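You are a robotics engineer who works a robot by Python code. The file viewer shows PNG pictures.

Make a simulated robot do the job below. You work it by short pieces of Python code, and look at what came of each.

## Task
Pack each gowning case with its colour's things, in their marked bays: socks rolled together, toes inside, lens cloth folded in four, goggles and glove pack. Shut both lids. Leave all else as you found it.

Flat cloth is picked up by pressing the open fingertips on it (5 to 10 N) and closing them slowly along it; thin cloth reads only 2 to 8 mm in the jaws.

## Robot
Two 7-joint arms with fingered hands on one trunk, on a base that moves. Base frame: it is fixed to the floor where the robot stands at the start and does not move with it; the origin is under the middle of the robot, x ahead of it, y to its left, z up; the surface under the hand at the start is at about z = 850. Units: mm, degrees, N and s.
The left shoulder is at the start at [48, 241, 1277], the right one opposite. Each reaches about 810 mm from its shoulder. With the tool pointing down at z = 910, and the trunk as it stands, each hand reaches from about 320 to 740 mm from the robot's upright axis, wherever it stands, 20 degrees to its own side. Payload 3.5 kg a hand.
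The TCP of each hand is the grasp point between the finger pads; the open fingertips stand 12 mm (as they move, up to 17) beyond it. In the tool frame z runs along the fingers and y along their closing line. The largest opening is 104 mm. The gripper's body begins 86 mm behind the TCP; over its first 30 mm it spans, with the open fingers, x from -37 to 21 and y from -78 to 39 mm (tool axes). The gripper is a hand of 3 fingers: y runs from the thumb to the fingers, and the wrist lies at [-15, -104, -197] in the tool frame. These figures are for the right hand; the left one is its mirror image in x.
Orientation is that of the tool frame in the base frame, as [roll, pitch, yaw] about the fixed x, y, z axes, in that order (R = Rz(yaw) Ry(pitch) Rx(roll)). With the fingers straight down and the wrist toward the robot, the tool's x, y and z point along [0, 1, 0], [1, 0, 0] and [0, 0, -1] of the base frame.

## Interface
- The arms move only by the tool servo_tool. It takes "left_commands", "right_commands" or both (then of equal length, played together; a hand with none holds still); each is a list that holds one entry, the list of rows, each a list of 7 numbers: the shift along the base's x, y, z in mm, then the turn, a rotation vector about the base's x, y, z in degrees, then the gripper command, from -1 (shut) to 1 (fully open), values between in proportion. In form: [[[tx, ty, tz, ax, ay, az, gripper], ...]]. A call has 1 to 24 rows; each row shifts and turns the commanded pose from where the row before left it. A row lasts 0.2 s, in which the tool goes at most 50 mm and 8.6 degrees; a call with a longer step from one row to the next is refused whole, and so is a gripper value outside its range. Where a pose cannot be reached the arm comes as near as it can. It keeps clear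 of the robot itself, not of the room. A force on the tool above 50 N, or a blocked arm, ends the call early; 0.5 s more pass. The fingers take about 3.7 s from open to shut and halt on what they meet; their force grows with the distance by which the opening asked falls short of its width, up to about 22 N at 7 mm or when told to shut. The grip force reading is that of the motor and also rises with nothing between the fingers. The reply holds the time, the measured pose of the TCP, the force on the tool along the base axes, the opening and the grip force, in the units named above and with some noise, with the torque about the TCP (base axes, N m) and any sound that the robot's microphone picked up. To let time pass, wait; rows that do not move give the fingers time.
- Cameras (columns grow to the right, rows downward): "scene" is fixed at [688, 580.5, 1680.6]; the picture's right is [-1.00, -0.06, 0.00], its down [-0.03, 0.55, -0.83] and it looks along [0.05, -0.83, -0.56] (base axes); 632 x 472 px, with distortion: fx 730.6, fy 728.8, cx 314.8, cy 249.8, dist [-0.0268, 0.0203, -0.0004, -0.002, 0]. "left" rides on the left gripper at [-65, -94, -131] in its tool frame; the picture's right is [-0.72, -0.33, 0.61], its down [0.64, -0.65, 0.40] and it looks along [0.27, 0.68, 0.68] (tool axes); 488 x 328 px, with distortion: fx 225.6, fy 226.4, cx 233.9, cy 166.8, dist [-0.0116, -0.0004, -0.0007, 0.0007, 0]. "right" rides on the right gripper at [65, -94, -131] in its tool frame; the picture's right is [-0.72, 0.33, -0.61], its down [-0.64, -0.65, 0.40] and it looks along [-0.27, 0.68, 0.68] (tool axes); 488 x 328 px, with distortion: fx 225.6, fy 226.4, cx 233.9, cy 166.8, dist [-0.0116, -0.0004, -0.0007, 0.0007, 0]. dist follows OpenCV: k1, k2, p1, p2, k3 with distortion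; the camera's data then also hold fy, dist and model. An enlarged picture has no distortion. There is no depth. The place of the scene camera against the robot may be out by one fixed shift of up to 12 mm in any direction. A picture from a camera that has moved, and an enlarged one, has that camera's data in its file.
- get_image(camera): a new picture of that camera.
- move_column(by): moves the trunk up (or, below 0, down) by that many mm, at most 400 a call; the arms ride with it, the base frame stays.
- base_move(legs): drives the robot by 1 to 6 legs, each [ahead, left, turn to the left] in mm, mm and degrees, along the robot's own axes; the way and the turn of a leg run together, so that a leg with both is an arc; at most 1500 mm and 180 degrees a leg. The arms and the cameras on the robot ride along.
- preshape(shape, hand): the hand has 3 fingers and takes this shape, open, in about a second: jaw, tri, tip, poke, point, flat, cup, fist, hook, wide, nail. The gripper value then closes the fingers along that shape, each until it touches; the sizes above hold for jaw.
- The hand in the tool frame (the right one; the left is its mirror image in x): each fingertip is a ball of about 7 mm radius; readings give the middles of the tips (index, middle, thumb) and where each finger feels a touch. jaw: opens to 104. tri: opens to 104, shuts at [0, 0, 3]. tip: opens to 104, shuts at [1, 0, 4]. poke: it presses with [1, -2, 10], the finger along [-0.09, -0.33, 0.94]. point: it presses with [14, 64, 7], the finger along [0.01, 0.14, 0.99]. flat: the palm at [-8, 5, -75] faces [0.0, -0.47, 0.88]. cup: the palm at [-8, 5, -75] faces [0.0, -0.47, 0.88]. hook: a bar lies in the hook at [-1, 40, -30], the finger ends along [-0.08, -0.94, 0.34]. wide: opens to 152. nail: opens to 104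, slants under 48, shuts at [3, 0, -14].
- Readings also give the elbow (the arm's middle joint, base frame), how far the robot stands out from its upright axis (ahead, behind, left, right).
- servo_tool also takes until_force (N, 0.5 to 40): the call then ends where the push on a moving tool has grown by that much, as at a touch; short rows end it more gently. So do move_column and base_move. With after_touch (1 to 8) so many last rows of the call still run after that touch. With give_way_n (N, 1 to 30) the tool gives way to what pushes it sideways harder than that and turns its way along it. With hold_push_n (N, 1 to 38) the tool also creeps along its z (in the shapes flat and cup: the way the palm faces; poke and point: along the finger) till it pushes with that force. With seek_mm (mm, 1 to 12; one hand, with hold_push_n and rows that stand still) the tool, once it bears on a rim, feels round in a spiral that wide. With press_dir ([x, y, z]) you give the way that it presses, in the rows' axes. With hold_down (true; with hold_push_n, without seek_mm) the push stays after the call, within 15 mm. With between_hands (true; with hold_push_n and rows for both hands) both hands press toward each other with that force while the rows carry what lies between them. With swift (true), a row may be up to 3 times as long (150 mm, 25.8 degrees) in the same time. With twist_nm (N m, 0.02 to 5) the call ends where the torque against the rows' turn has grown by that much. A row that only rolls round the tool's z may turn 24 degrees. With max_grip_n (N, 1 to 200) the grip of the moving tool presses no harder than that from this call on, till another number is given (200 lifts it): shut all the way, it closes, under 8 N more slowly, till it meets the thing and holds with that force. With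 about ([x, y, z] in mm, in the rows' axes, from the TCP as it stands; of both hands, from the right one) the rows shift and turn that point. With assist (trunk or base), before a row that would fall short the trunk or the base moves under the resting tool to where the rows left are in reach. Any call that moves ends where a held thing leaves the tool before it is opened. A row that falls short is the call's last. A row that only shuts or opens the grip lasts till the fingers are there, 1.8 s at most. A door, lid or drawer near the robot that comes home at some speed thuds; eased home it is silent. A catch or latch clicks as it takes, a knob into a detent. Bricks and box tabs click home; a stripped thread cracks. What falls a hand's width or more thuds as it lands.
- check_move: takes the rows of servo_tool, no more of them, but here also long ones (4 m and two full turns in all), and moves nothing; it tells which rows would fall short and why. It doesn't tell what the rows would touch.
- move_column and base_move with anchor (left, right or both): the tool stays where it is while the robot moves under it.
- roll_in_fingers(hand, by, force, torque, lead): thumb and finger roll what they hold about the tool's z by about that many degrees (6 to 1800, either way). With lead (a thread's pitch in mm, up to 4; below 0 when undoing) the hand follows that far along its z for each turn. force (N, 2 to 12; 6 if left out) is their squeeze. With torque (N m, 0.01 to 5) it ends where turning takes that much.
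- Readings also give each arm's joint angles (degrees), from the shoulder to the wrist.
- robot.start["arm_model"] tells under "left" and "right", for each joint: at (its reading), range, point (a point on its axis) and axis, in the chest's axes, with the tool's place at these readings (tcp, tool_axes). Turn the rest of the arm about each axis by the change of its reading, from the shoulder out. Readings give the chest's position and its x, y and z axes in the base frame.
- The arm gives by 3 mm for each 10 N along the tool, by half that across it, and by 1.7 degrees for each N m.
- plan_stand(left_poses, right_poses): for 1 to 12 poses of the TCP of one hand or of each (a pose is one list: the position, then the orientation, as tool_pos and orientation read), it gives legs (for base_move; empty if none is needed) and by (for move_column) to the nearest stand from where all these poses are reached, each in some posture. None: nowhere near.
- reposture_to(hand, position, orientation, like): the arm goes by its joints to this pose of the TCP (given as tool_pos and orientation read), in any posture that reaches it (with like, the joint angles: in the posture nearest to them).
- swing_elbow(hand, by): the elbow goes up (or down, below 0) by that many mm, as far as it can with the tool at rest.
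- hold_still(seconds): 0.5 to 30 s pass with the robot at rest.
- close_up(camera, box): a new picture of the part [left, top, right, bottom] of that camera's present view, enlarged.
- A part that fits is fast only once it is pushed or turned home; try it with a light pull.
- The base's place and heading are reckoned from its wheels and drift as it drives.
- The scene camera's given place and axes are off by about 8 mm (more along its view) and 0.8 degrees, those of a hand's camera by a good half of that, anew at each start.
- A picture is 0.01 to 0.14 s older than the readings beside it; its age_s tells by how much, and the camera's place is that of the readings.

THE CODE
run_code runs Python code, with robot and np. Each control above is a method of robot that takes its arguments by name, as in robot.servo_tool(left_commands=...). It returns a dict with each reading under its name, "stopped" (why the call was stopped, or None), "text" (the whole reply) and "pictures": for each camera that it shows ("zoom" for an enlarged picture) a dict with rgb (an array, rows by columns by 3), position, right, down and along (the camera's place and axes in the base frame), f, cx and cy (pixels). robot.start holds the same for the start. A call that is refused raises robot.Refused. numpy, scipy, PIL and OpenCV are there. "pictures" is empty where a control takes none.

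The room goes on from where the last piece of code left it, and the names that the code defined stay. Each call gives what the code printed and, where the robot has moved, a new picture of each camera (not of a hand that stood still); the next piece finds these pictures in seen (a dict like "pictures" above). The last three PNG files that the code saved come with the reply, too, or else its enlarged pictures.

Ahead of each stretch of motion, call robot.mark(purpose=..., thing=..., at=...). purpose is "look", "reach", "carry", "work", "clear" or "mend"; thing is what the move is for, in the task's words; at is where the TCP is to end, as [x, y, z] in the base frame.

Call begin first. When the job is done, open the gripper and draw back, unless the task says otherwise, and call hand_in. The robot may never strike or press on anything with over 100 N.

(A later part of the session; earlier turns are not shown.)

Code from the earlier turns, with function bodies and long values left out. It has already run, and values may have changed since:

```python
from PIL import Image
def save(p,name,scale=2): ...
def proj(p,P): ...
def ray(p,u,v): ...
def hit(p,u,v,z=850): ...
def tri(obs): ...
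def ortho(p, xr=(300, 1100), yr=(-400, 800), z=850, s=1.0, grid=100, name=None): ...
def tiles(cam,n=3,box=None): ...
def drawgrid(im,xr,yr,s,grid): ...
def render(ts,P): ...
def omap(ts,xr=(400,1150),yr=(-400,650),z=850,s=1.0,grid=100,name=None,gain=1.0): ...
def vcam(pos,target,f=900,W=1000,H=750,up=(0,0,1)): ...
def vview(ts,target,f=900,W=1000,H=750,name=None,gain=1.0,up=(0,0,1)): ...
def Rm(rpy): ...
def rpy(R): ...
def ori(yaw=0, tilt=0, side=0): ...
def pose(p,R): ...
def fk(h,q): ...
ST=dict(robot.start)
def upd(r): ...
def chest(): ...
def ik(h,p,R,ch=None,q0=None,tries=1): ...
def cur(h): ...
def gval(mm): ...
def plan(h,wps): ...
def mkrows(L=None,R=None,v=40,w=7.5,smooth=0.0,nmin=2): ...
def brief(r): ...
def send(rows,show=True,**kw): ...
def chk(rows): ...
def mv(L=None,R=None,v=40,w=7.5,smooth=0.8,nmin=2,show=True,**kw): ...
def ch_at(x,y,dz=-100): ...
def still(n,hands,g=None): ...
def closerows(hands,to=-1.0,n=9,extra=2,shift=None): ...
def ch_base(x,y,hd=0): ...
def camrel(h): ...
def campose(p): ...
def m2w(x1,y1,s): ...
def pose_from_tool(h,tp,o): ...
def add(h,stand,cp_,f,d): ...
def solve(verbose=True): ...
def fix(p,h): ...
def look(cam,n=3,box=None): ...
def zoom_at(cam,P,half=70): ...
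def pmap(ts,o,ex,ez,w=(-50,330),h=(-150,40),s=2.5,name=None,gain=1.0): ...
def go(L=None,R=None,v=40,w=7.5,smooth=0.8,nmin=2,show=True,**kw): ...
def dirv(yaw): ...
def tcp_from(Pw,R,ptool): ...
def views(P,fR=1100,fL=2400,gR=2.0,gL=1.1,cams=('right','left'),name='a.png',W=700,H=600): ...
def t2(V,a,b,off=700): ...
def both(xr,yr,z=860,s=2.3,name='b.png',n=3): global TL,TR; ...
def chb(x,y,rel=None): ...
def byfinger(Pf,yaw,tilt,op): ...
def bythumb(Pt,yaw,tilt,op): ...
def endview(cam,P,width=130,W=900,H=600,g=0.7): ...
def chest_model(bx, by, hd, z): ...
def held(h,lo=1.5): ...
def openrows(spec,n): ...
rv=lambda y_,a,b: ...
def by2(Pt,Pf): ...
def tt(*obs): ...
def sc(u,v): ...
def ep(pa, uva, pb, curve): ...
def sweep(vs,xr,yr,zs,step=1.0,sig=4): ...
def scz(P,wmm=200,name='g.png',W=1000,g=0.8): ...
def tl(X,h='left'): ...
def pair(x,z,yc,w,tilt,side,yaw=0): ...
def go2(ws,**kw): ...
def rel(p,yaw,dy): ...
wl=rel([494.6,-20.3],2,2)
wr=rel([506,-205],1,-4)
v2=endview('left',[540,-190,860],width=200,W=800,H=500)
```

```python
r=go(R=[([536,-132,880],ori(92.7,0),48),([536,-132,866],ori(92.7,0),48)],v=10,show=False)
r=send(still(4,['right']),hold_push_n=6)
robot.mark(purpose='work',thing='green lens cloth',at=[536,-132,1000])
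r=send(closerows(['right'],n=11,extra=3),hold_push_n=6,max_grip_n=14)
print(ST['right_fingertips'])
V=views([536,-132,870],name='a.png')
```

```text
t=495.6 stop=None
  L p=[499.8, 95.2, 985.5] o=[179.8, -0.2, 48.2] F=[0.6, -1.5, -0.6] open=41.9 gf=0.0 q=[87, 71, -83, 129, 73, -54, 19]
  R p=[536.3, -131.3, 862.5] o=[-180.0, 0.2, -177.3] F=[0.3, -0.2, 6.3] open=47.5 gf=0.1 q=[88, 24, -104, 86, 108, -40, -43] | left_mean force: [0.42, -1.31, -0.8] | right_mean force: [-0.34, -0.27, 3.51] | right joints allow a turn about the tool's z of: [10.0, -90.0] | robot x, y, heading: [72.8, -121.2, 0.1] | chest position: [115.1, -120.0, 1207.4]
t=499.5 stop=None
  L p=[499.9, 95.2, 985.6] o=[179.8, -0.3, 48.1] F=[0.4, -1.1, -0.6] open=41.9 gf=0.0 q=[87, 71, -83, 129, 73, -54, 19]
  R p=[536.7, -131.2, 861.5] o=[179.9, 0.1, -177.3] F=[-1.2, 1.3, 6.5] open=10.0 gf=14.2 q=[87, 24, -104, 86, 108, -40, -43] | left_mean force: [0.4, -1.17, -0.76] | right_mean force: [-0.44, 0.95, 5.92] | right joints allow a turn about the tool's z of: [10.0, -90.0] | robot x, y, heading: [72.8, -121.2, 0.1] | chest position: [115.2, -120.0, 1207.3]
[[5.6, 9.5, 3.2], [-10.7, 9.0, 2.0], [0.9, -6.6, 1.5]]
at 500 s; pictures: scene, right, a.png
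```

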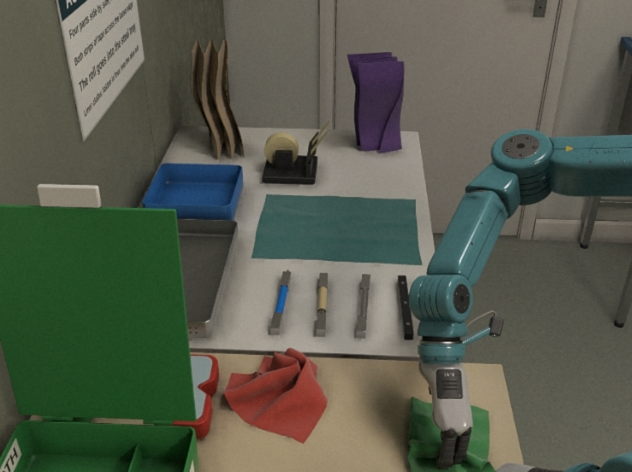

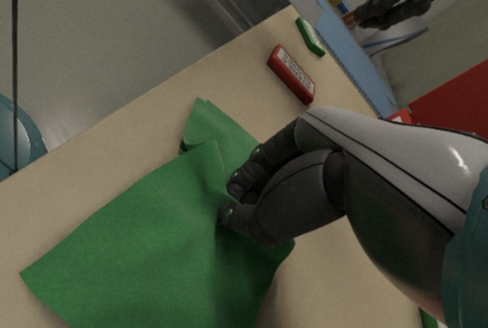

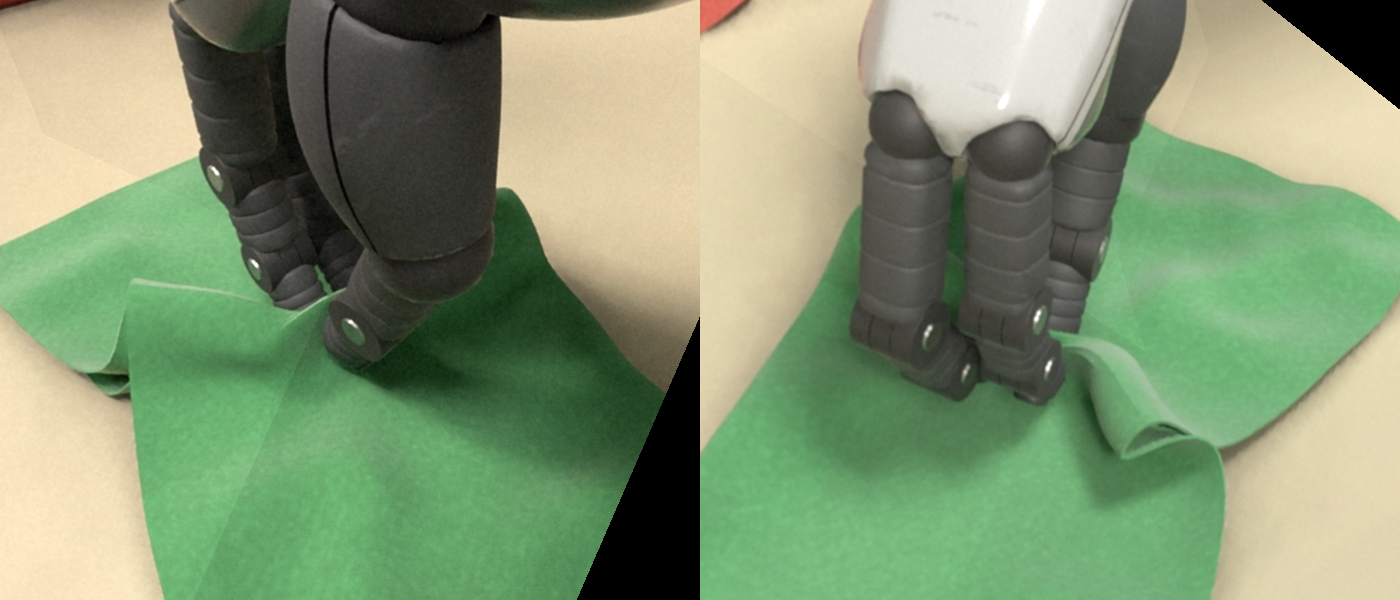

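```python
r=go(R=[([537,-131,900],ori(92.7,0),None),([540,-128,1000],ori(90,0),None)],v=14)
held('right',2)
v1=endview('right',[540,-128,950],width=240,W=700,H=700); v2=endview('left',[540,-128,950],width=240,W=700,H=700)
Image.fromarray(np.hstack([v1['rgb'],v2['rgb']])).save('e.png')
S=scz([540,-130,940],wmm=260)
```

```text
t=502.2 stop=None
  L p=[500.1, 95.1, 985.4] o=[179.9, -0.2, 48.1] F=[0.5, -0.7, -0.3] open=41.9 gf=0.1 q=[86, 71, -83, 129, 73, -54, 19]
  R p=[538.9, -128.7, 997.9] o=[-179.8, -0.3, -179.9] F=[-0.6, 0.4, -0.5] open=9.9 gf=13.9 q=[102, 27, -98, 93, 113, -50, -32] | right joints allow a turn about the tool's z of: [200.0, -130.0] | robot x, y, heading: [72.8, -121.3, 0.1] | chest position: [115.2, -120.0, 1208.2]
at 504 s; pictures: scene, right, e.png, g.png
```

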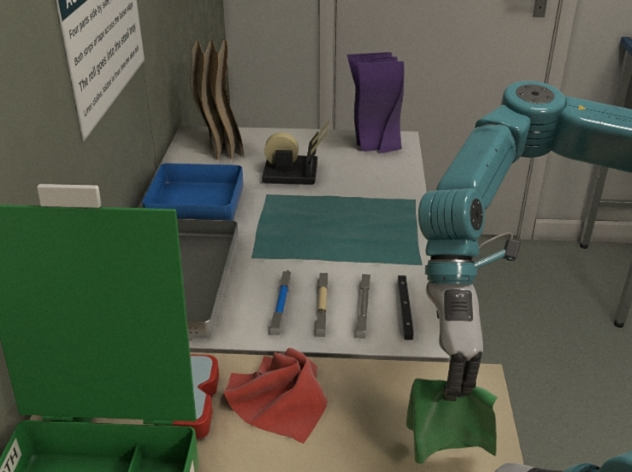

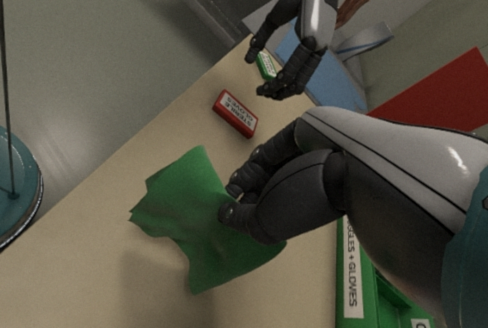

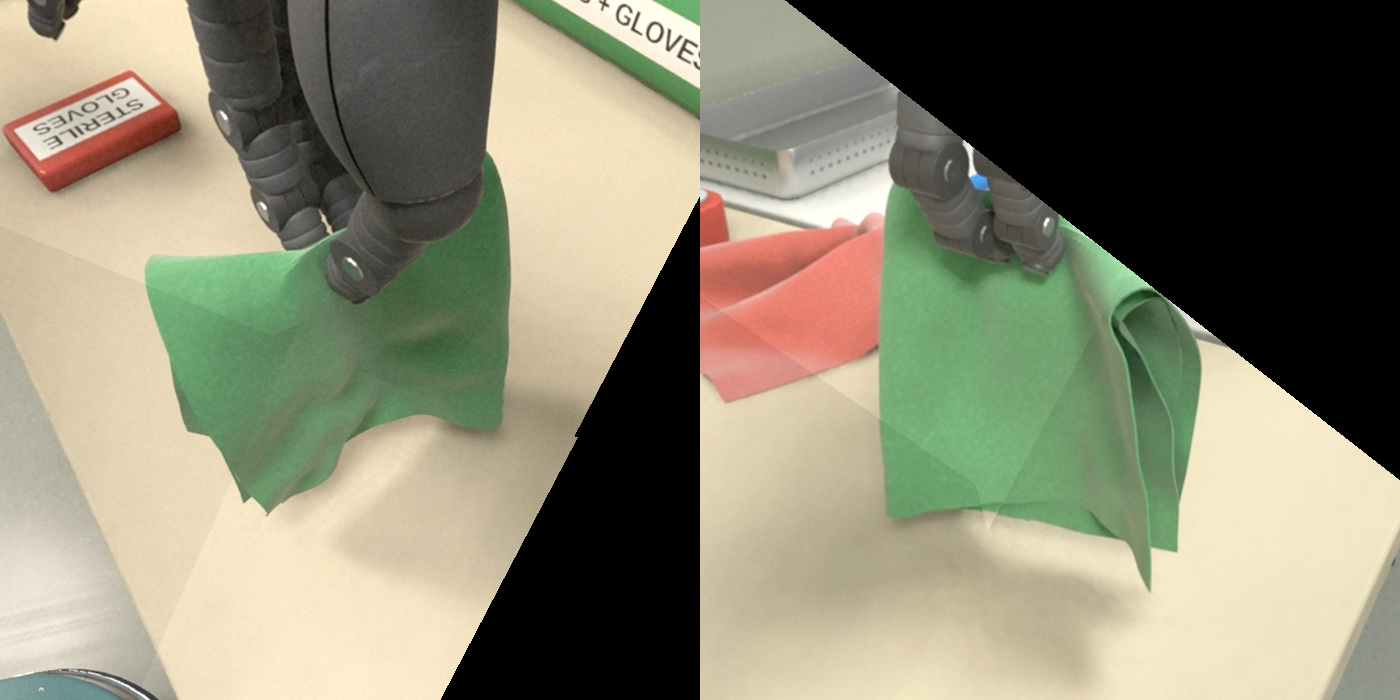

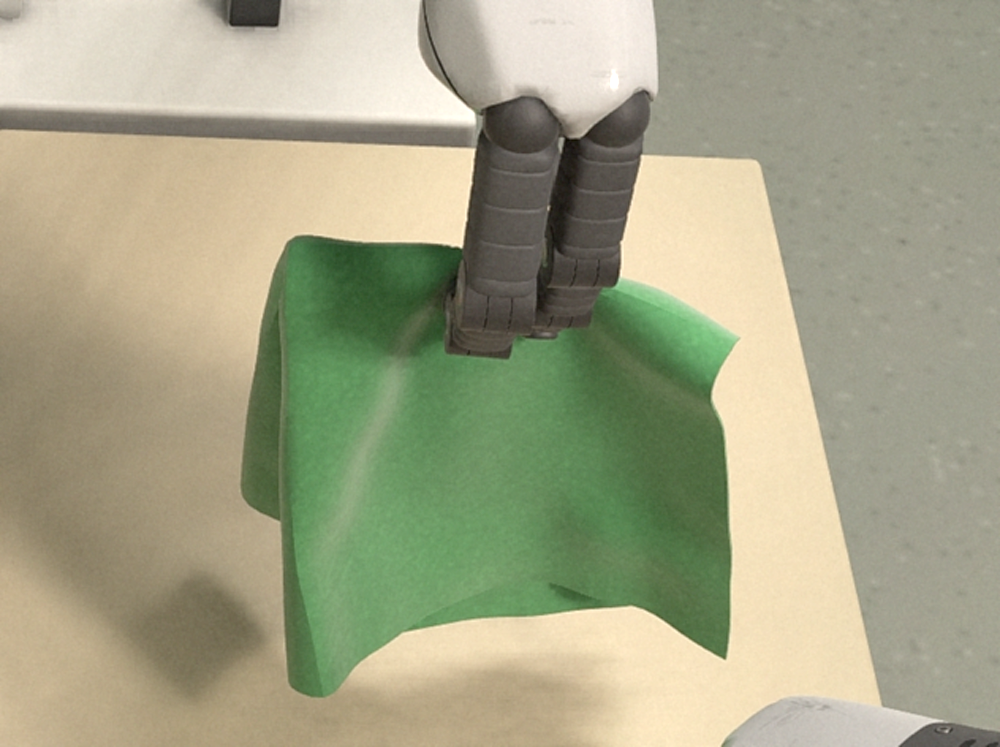

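```python
ch=chest_model(246,200,0,1132)
for p,t in [([1060,-29,954],40),([1030,-29,925],33),([1008,-29,885],8),([1075,-29,960],40),([1040,127,930],17)]:
    e,q,el=ik('right',np.array(p,float),ori(0,t),ch,np.array([60,20,-50,60,20,-50,30.])); print(p,t,round(e,1),q.round(),el.round())
robot.mark(purpose='carry',thing='green lens cloth',at=[1008,-29,885])
r=go(R=[([575,-200,1060],ori(48,8),None),([620,-290,1110],ori(0,20),None)],L=[([510,100,1010],ori(-42,0),None),([530,100,1040],ori(-45,0),None)],v=22,w=7)
held('right',2)
r=upd(robot.base_move(legs=[[173,321,0]])); brief(r)
r=upd(robot.move_column(by=-73)); brief(r)
held('right',2)
```

```text
[1060, -29, 954] 40 0.0 [ 68.  20. -39.  62.   4. -35.  39.] [ 590. -128.  991.]
[1030, -29, 925] 33 0.0 [ 66.  24. -40.  70.  10. -43.  38.] [ 579. -144.  981.]
[1008, -29, 885] 8 0.0 [ 77.  18. -44.  52.  32. -60.  22.] [ 610. -116. 1026.]
[1075, -29, 960] 40 0.0 [ 72.  18. -40.  56.   6. -32.  38.] [ 601. -117. 1005.]
[1040, 127, 930] 17 0.0 [ 85.  -3. -49.  36.  17. -52.  37.] [ 629.   -4. 1065.]
t=507.0 stop=None
  L p=[529.9, 100.3, 1040.3] o=[-179.8, 0.3, 45.0] F=[0.3, -0.7, -0.2] open=41.9 gf=0.1 q=[93, 67, -78, 120, 87, -61, 9]
  R p=[620.4, -290.6, 1109.9] o=[159.8, 0.0, 90.1] F=[-1.2, 1.3, -0.7] open=5.5 gf=13.6 q=[122, 46, -108, 122, 46, -70, 87] | left joints allow a turn about the tool's z of: [180.0, -170.0] | right joints allow a turn about the tool's z of: [100.0, -220.0] | robot x, y, heading: [72.8, -121.2, 0.1] | chest position: [115.7, -119.9, 1207.0]
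t=509.2 stop=None
  L p=[711.2, 416.8, 1039.4] o=[-179.8, 0.4, 44.6] F=[0.2, -0.1, -0.4] open=41.9 gf=0.1 q=[93, 67, -78, 120, 87, -61, 9]
  R p=[798.7, 25.7, 1109.2] o=[159.9, 0.2, 89.7] F=[-0.4, 1.7, -0.2] open=5.5 gf=13.6 q=[122, 46, -108, 122, 46, -70, 87] | robot x, y, heading: [251.9, 199.2, -0.7] | chest position: [295.5, 199.7, 1206.9]
t=510.8 stop=None
  L p=[709.5, 414.9, 968.5] o=[-180.0, 0.1, 44.6] F=[0.4, -0.4, -0.6] open=41.9 gf=0.0 q=[69, 64, -45, 125, 81, -73, 10]
  R p=[796.7, 23.8, 1037.7] o=[160.0, 0.0, 89.9] F=[-1.6, 0.6, -0.5] open=5.5 gf=14.0 q=[84, 44, -58, 128, 36, -94, 66] | robot x, y, heading: [251.7, 198.9, -0.7] | chest position: [317.0, 197.6, 1134.2]
at 511 s; pictures: scene, right, left
```

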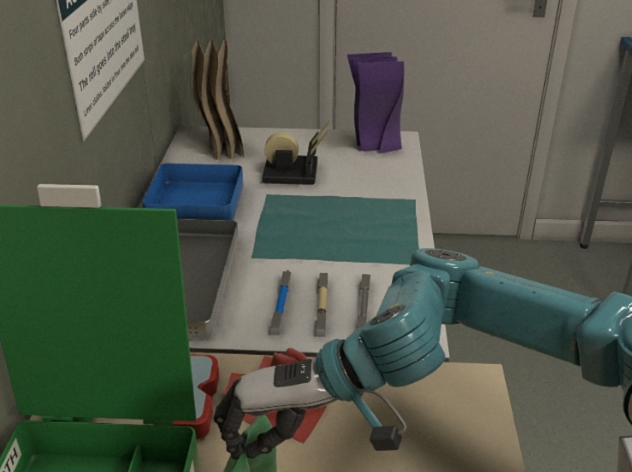

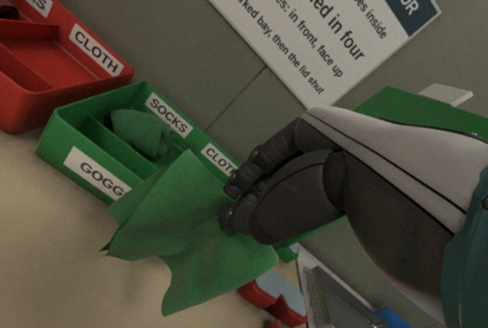

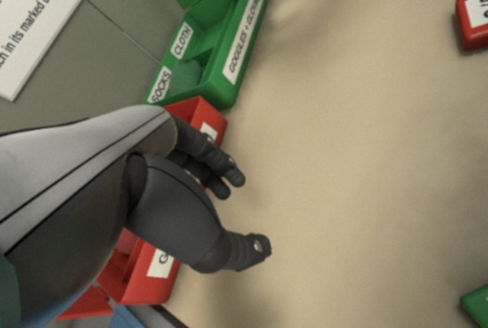

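```python
p,R=cur('right')
v1=endview('right',p+[0,0,-45],width=220,W=700,H=700)
try:
    v2=endview('left',p+[0,0,-55],width=220,W=700,H=700)
    Image.fromarray(np.hstack([v1['rgb'],v2['rgb']])).save('e.png')
except Exception as e: print(e); Image.fromarray(v1['rgb']).save('e.png')
both((860,1160),(-130,260),z=925,s=1.7)
print(ST['right_fingertips'])
```

```text
[[5.9, 7.6, 2.5], [-10.8, 8.9, 3.1], [-0.3, -6.2, 0.9]]
at 512 s; pictures: e.png, b.png
```

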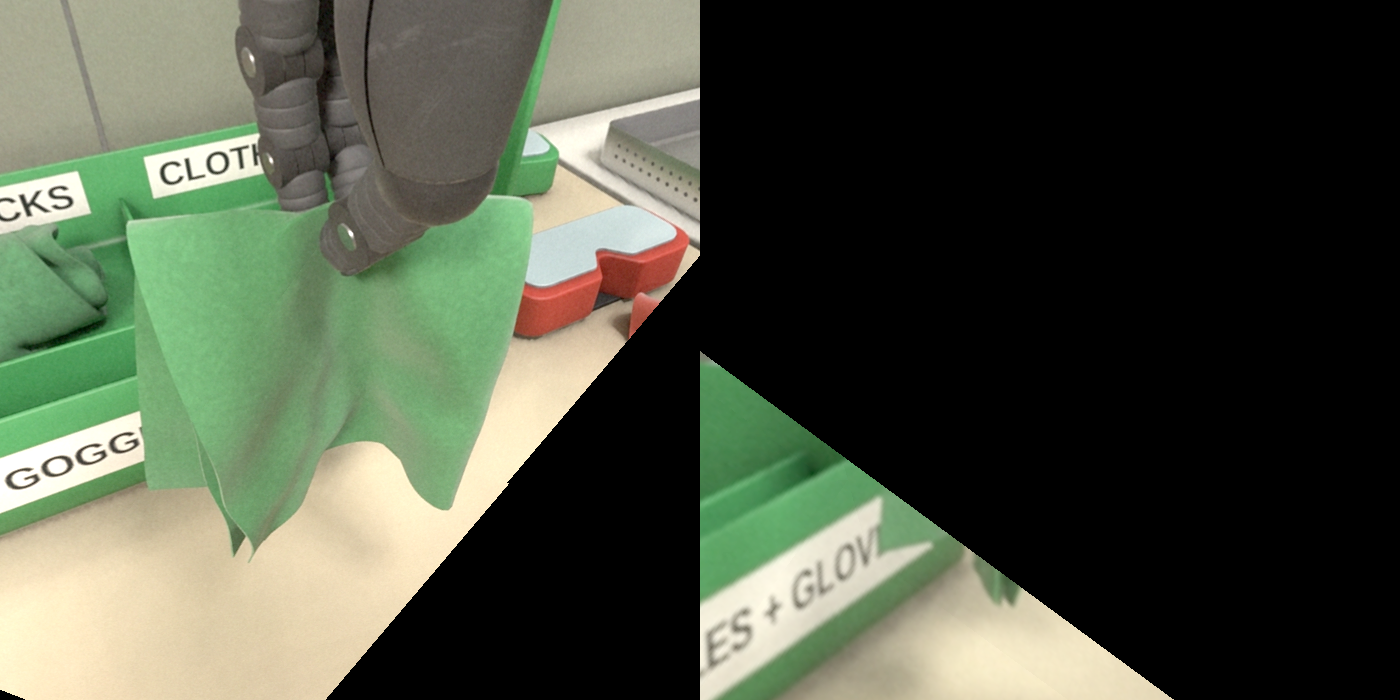

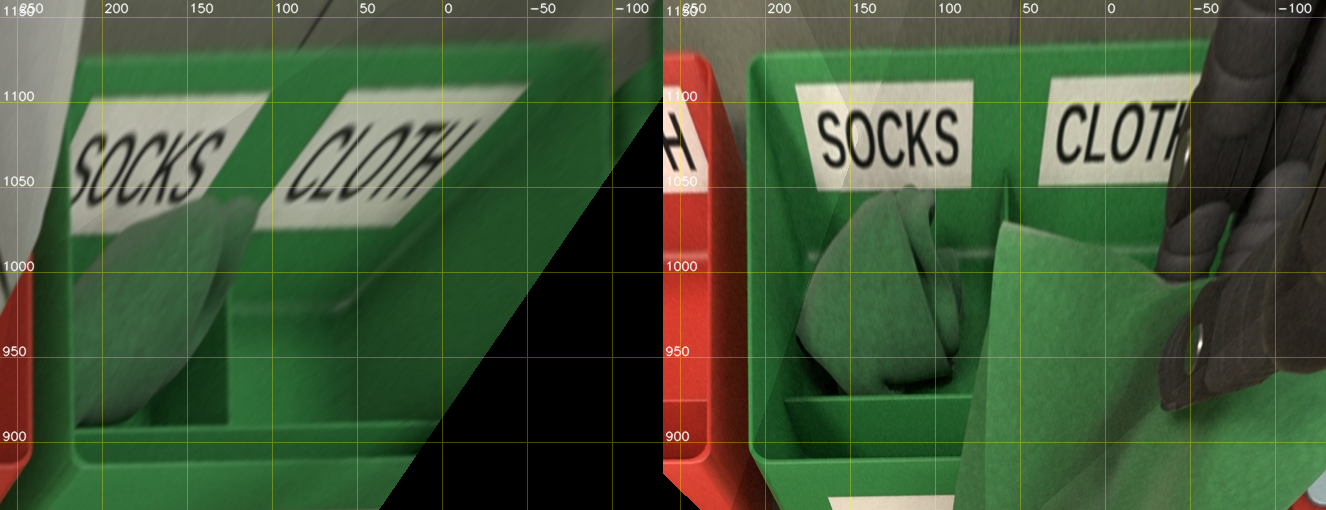

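```python
r=go(R=[([900,-15,1062],ori(0,30),None),([1010,-26,1040],ori(0,38),None),([1066,-26,1000],ori(0,42),None),([1070,-26,968],ori(0,42),None)],v=20,w=6)
v1=endview('right',[1070,-26,900],width=230,W=900,H=750); Image.fromarray(v1['rgb']).save('e.png')
```

```text
t=515.9 stop=None
  L p=[710.1, 414.7, 967.4] o=[-179.9, 0.2, 44.6] F=[0.9, -0.7, -0.1] open=41.9 gf=0.1 q=[69, 64, -45, 125, 81, -73, 10]
  R p=[1070.6, -25.3, 966.3] o=[137.9, -0.1, 90.0] F=[-2.6, 2.0, -0.6] open=5.5 gf=14.0 q=[77, 24, -59, 59, 2, -31, 60] | right joints allow a turn about the tool's z of: [70.0, -30.0] | robot x, y, heading: [251.8, 198.9, -0.7] | chest position: [317.5, 197.6, 1134.6]
at 516 s; pictures: scene, right, e.png
```

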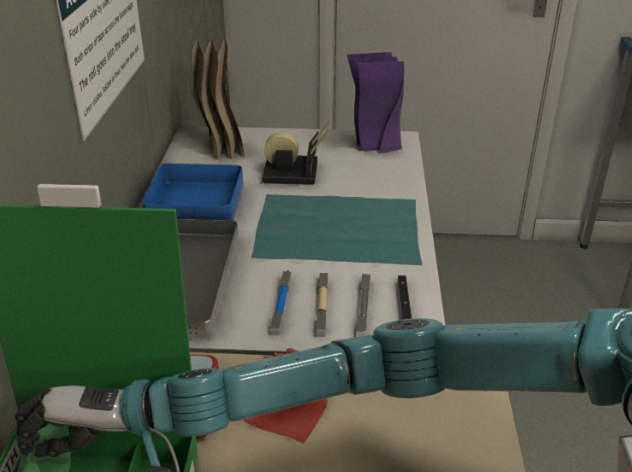

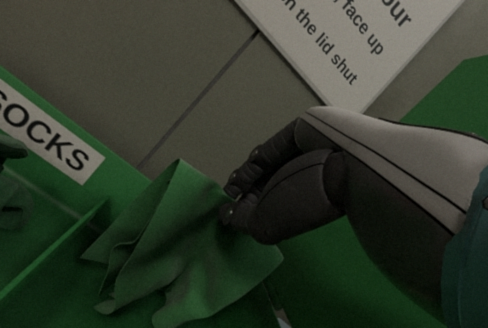

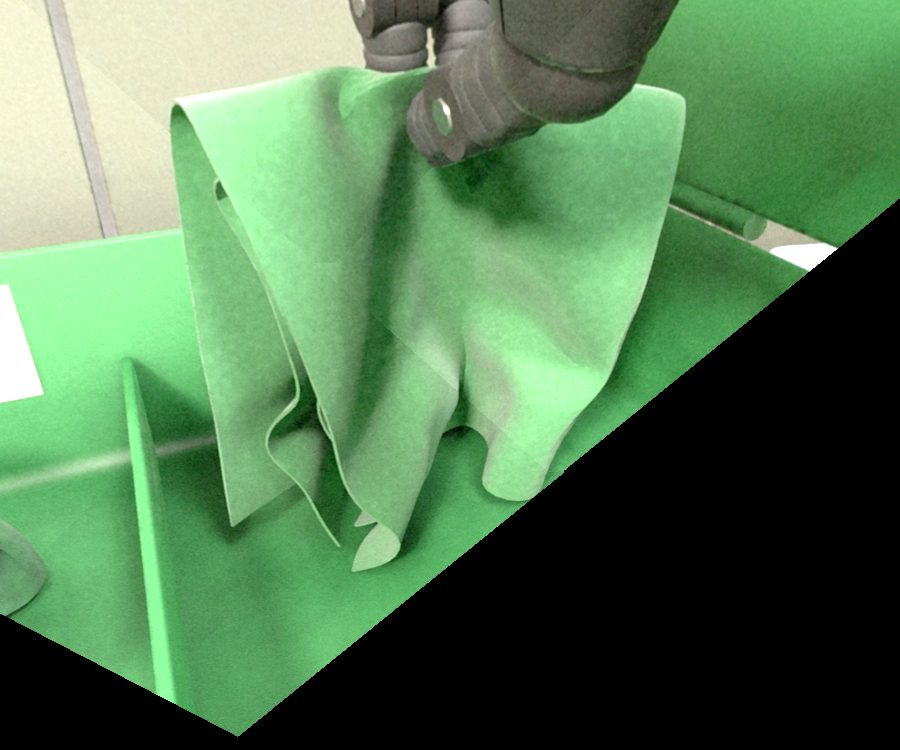

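```python
for nm,uv in dict(outerT=(352,570),innerT=(355,526),innerF=(338,546),outerF=(232,525),tube=(515,498),midedge=(460,428)).items(): print(nm,hit(v1,*uv,856).round(),hit(v1,*uv,870).round())
print('divider back top',hit(v1,128,358,894).round(),hit(v1,165,695,894).round())
print('ridge end',[hit(v1,176,105,z).round() for z in (955,965)],'inner',[hit(v1,218,183,z).round() for z in (935,945)])
```

```text
outerT [1057.    7.  856.] [1043.   10.  870.]
innerT [1073.    1.  856.] [1058.    5.  870.]
innerF [1067.    8.  856.] [1052.   11.  870.]
outerF [1087.   32.  856.] [1070.   33.  870.]
tube [1067.  -45.  856.] [1052.  -37.  870.]
midedge [1106.  -45.  856.] [1087.  -36.  870.]
divider back top [1123.   50.  894.] [1004.   50.  894.]
ridge end [array([1154.,   24.,  955.]), array([1099.,   27.,  965.])] inner [array([1142.,   17.,  935.]), array([1106.,   20.,  945.])]
at 516 s; pictures: none, as the robot has not moved
```

```python
r=go(R=[([1078,-26,982],ori(0,42),None),([1104,-26,982],ori(0,42),None),([1100,-26,972],ori(0,42),None),([1078,-26,956],ori(0,40),None),([1056,-26,940],ori(0,34),None)],v=8,w=5)
v1=endview('right',[1075,-26,890],width=210,W=900,H=750); Image.fromarray(v1['rgb']).save('e.png')
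```

```text
t=519.6 stop=None
  L p=[710.1, 414.8, 967.4] o=[-179.9, 0.2, 44.6] F=[0.7, -0.8, -0.2] open=41.9 gf=0.2 q=[69, 64, -45, 125, 81, -73, 10]
  R p=[1056.2, -26.9, 940.1] o=[145.9, 0.2, 90.0] F=[-2.2, 1.8, -0.8] open=5.5 gf=14.2 q=[79, 25, -64, 60, 14, -36, 54] | right joints allow a turn about the tool's z of: [70.0, -20.0] | robot x, y, heading: [251.8, 198.9, -0.7] | chest position: [317.6, 197.5, 1134.3]
at 520 s; pictures: scene, right, e.png
```

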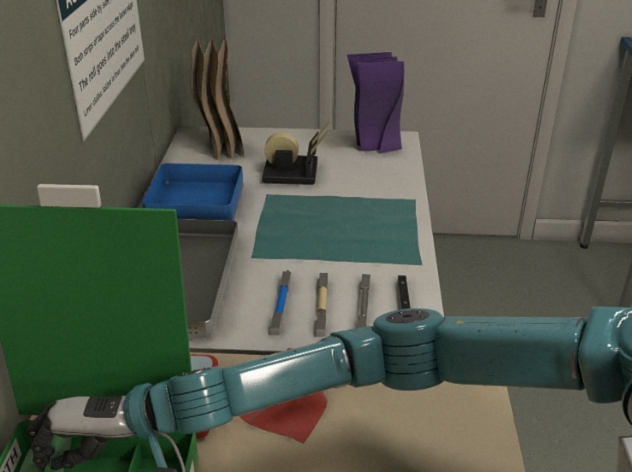

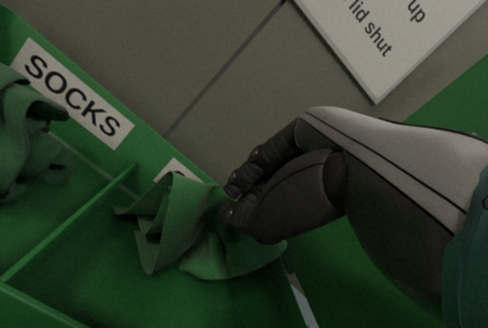

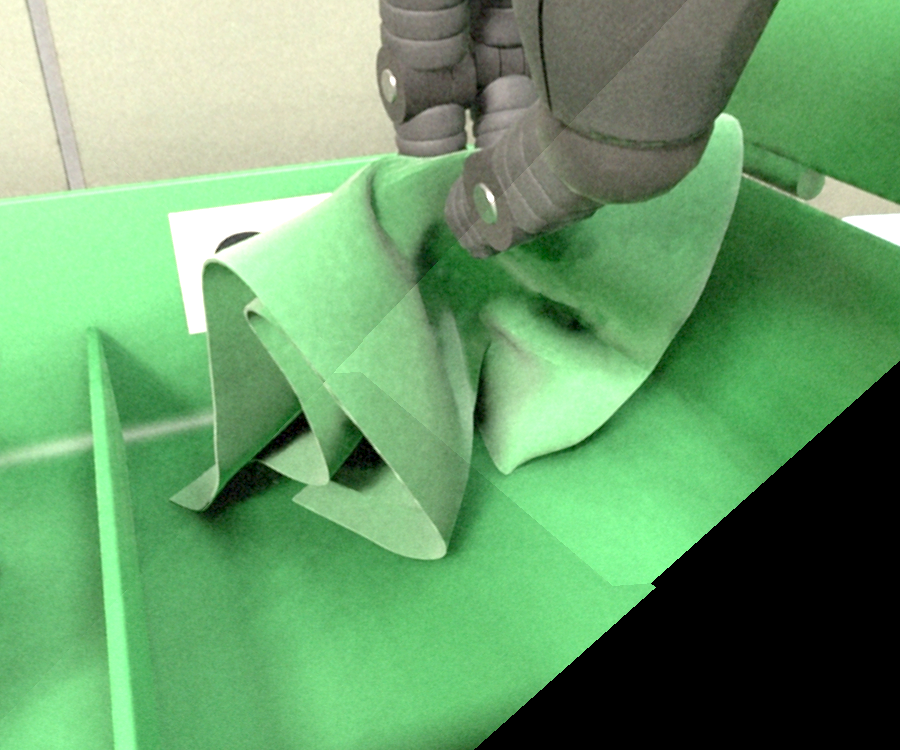

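```python
r=go(R=[([1030,-26,918],ori(0,24),None),([1008,-26,898],ori(0,12),None)],v=8,w=5)
v1=endview('right',[1050,-20,870],width=200,W=900,H=750); Image.fromarray(v1['rgb']).save('e.png')
```

```text
t=522.4 stop=None
  L p=[710.2, 414.9, 967.3] o=[-179.9, 0.2, 44.6] F=[0.8, -1.0, 0.0] open=41.9 gf=0.0 q=[69, 64, -45, 125, 81, -73, 10]
  R p=[1008.0, -25.5, 897.6] o=[168.0, 0.3, 90.0] F=[-0.2, 0.8, -1.1] open=5.5 gf=13.9 q=[83, 25, -66, 59, 41, -53, 36] | right joints allow a turn about the tool's z of: [60.0, -40.0] | robot x, y, heading: [251.8, 198.9, -0.7] | chest position: [317.7, 197.7, 1134.3]
at 523 s; pictures: scene, right, e.png
```

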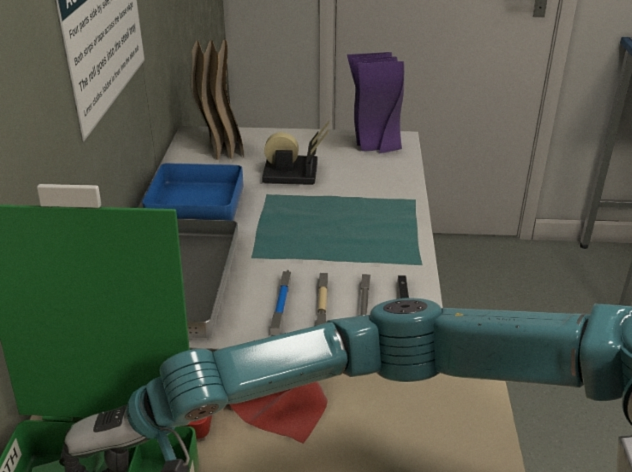

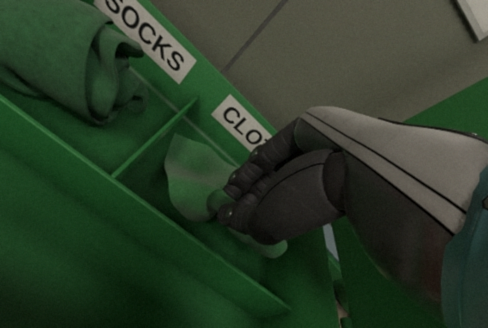

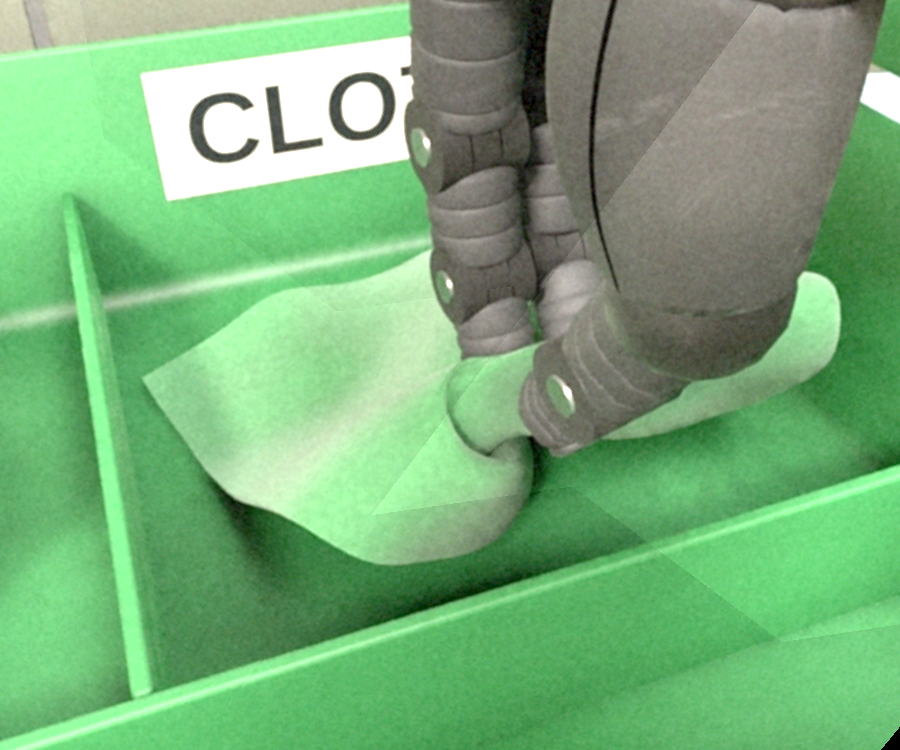

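```python
robot.mark(purpose='mend',thing='green lens cloth',at=[800,-26,880])
r=go(R=[([1020,-26,960],ori(0,14),None),([1010,-26,1050],ori(0,12),None),([860,-26,1062],ori(0,0),None),([680,-26,1030],ori(0,-8),None),([640,-26,990],ori(0,-10),None)],v=26,w=6)
held('right',1)
v1=endview('right',[640,-26,940],width=220,W=700,H=700)
Image.fromarray(v1['rgb']).save('e.png')
S=scz([640,-60,950],wmm=260)
```

```text
t=527.8 stop=None
  L p=[710.2, 414.9, 967.3] o=[-179.9, 0.2, 44.6] F=[0.4, -1.2, -0.7] open=41.9 gf=0.0 q=[69, 64, -45, 125, 81, -73, 10]
  R p=[639.6, -26.2, 990.3] o=[-170.1, -0.1, 89.7] F=[1.0, 0.0, 0.3] open=5.5 gf=14.2 q=[86, 60, -55, 141, 76, -103, 73] | right joints allow a turn about the tool's z of: [130.0, -230.0] | robot x, y, heading: [251.8, 198.9, -0.7] | chest position: [317.7, 197.6, 1134.1]
at 529 s; pictures: scene, right, e.png, g.png
```

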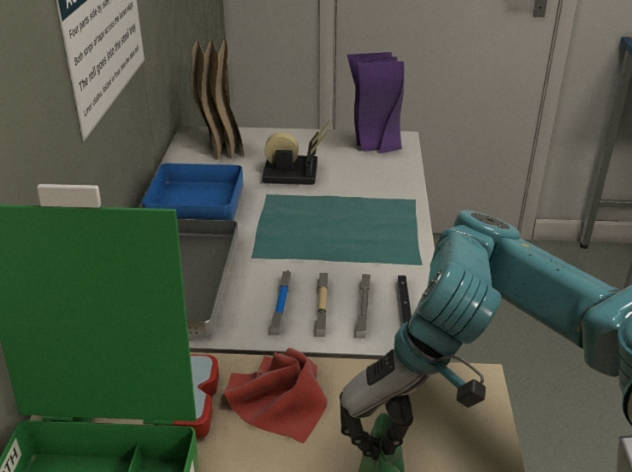

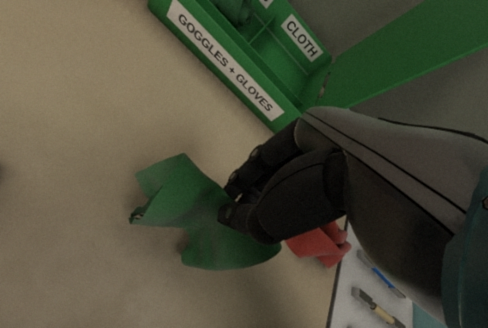

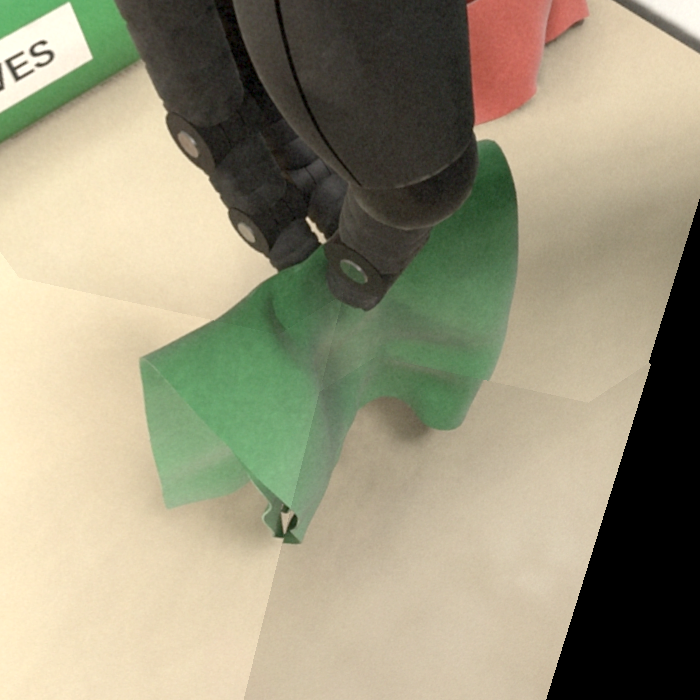

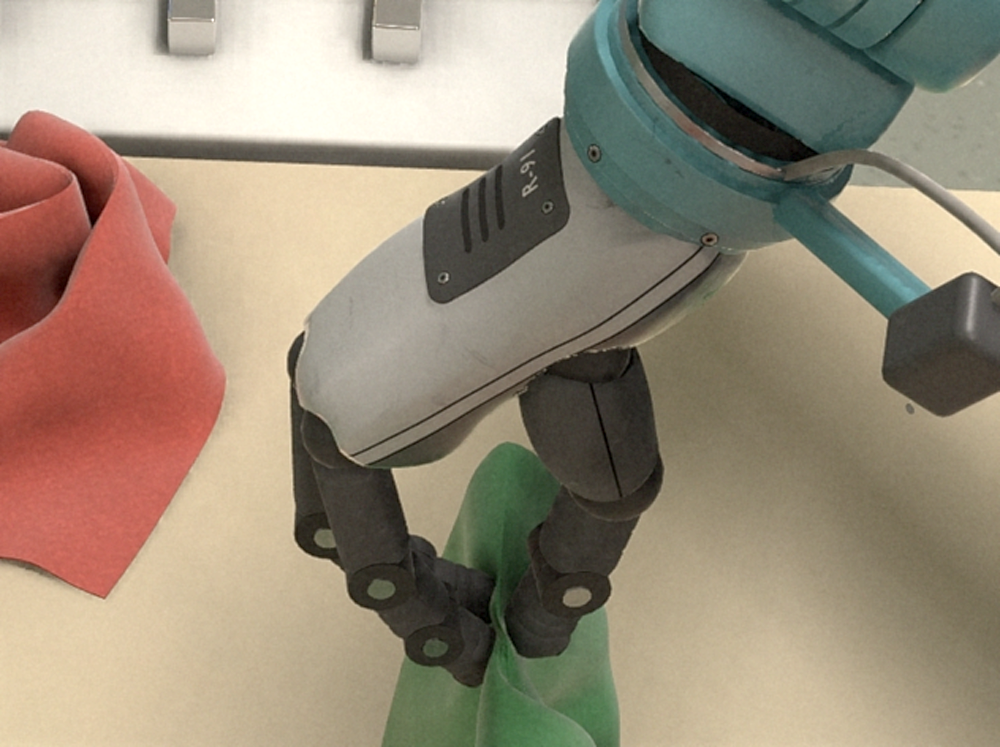

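```python
r=go(R=[([660,-26,968],ori(0,-14),None),([710,-26,928],ori(0,-22),None),([760,-26,892],ori(0,-30),None),([806,-26,876],ori(0,-36),None)],v=12,w=5)
TR=look('right',3); TL=look('left',3)
Image.fromarray(omap(TR,xr=(660,860),yr=(-130,80),s=4,grid=50,gain=1.6,z=857)).save('b.png')
S=scz([750,-80,870],wmm=260)
```

```text
t=534.9 stop=None
  L p=[710.0, 414.7, 967.5] o=[-179.9, 0.2, 44.6] F=[0.2, -0.9, -0.6] open=41.9 gf=0.1 q=[69, 64, -45, 125, 81, -73, 10]
  R p=[805.8, -25.9, 876.1] o=[-144.0, -0.1, 90.0] F=[-1.2, -1.0, 0.5] open=5.5 gf=14.2 q=[85, 31, -68, 72, 72, -97, 35] | right_touch: [-, [-10.8, 38.2, -84.0], -] | right joints allow a turn about the tool's z of: [80.0, -60.0] | robot x, y, heading: [251.8, 198.9, -0.7] | chest position: [317.8, 197.6, 1133.2]
at 535 s; pictures: scene, right, b.png, g.png
```

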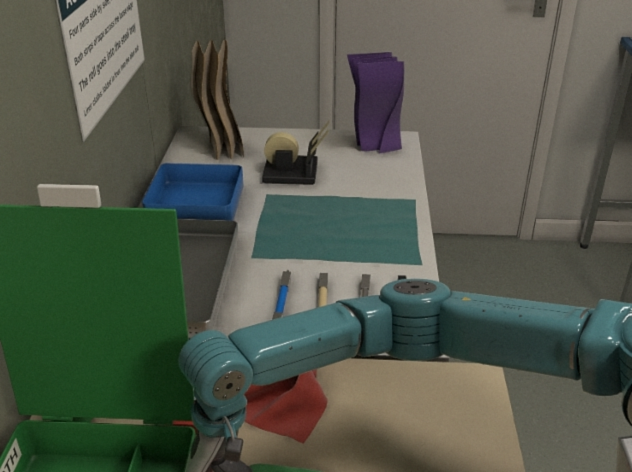

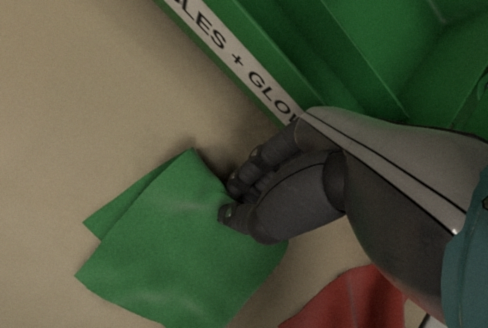

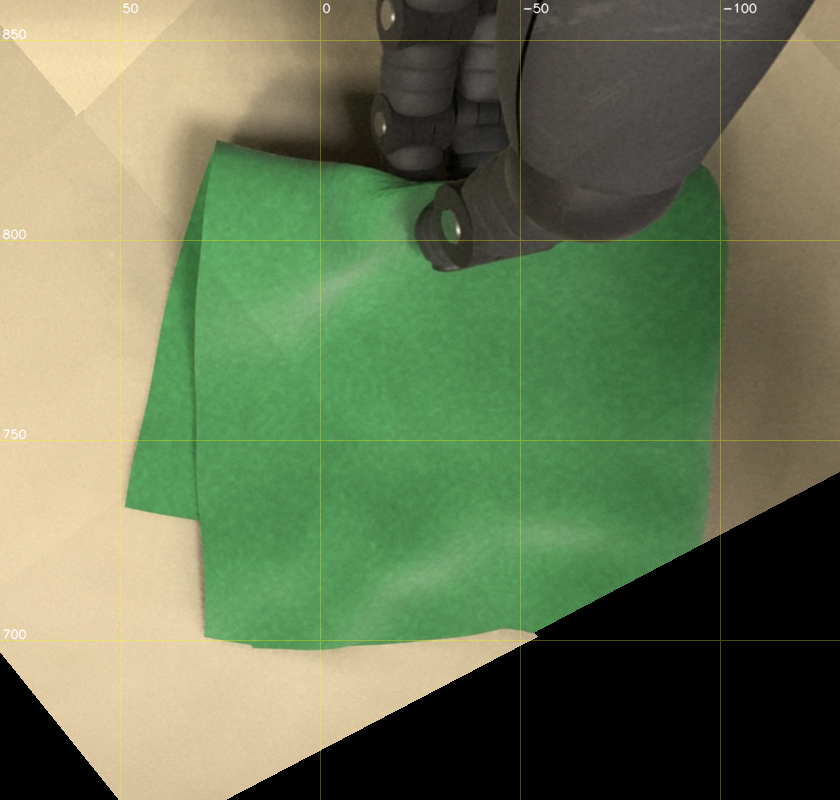

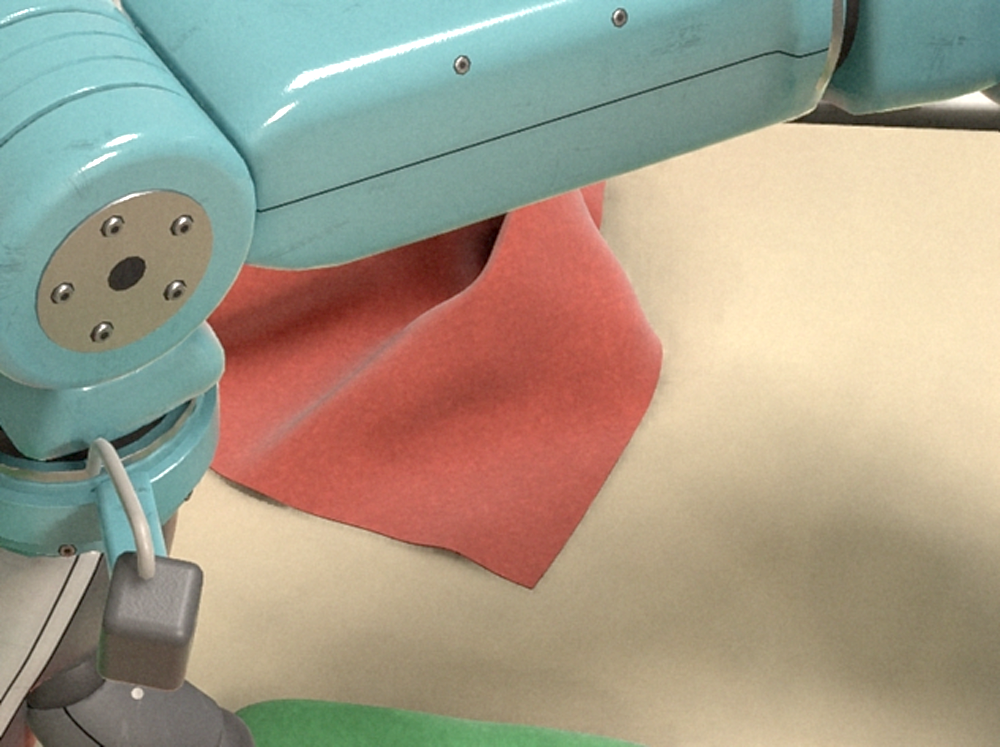

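```python
wp=[([801,-26,874],ori(0,-24),None),bythumb([800,-26,875],0,-16,12),bythumb([806,-26,870],0,-3,24),bythumb([806,-26,885],0,0,26),bythumb([780,-40,915],0,0,30)]
r=go(R=wp[:1],v=6,w=5)
r=go(R=wp[1:],v=7,w=5)
r=go(L=[([700,190,950],ori(-70,10),30)],v=30,w=6)
both((660,860),(-130,90),z=857,s=3.2)
v2=endview('left',[760,25,862],width=190,W=1000,H=600); Image.fromarray(v2['rgb']).save('e.png')
```

```text
t=536.0 stop=None
  L p=[710.2, 414.9, 967.1] o=[-179.9, 0.2, 44.7] F=[0.2, -1.3, -0.7] open=41.9 gf=0.1 q=[69, 64, -45, 125, 81, -73, 10]
  R p=[801.9, -26.1, 873.8] o=[-155.6, -0.1, 90.1] F=[0.7, -0.6, 0.9] open=5.5 gf=14.2 q=[82, 39, -68, 89, 66, -89, 44] | right joints allow a turn about the tool's z of: [100.0, -90.0] | robot x, y, heading: [251.8, 198.9, -0.7] | chest position: [317.8, 197.6, 1134.0]
t=539.1 stop=None
  L p=[710.1, 414.8, 967.3] o=[-179.9, 0.2, 44.6] F=[0.2, -0.8, -1.0] open=41.9 gf=0.0 q=[69, 64, -45, 125, 81, -73, 10]
  R p=[801.8, -40.2, 917.9] o=[179.7, 0.1, 90.0] F=[-0.5, 0.9, -0.4] open=29.1 gf=0.0 q=[79, 53, -66, 114, 49, -80, 57] | right joints allow a turn about the tool's z of: [150.0, -190.0] | robot x, y, heading: [251.8, 198.9, -0.7] | chest position: [317.4, 197.5, 1134.7]
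t=541.4 stop=None
  L p=[699.6, 190.3, 950.1] o=[170.3, 0.1, 20.1] F=[0.3, -0.1, -0.6] open=31.6 gf=0.0 q=[72, 30, -57, 118, 68, -69, 7]
  R p=[802.1, -39.8, 918.0] o=[179.7, 0.1, 90.0] F=[-0.2, 0.8, -0.4] open=29.1 gf=0.0 q=[79, 53, -66, 114, 49, -80, 57] | left joints allow a turn about the tool's z of: [180.0, -150.0] | robot x, y, heading: [251.8, 198.9, -0.7] | chest position: [317.5, 197.6, 1134.7]
at 541 s; pictures: scene, right, left, b.png, e.png
```

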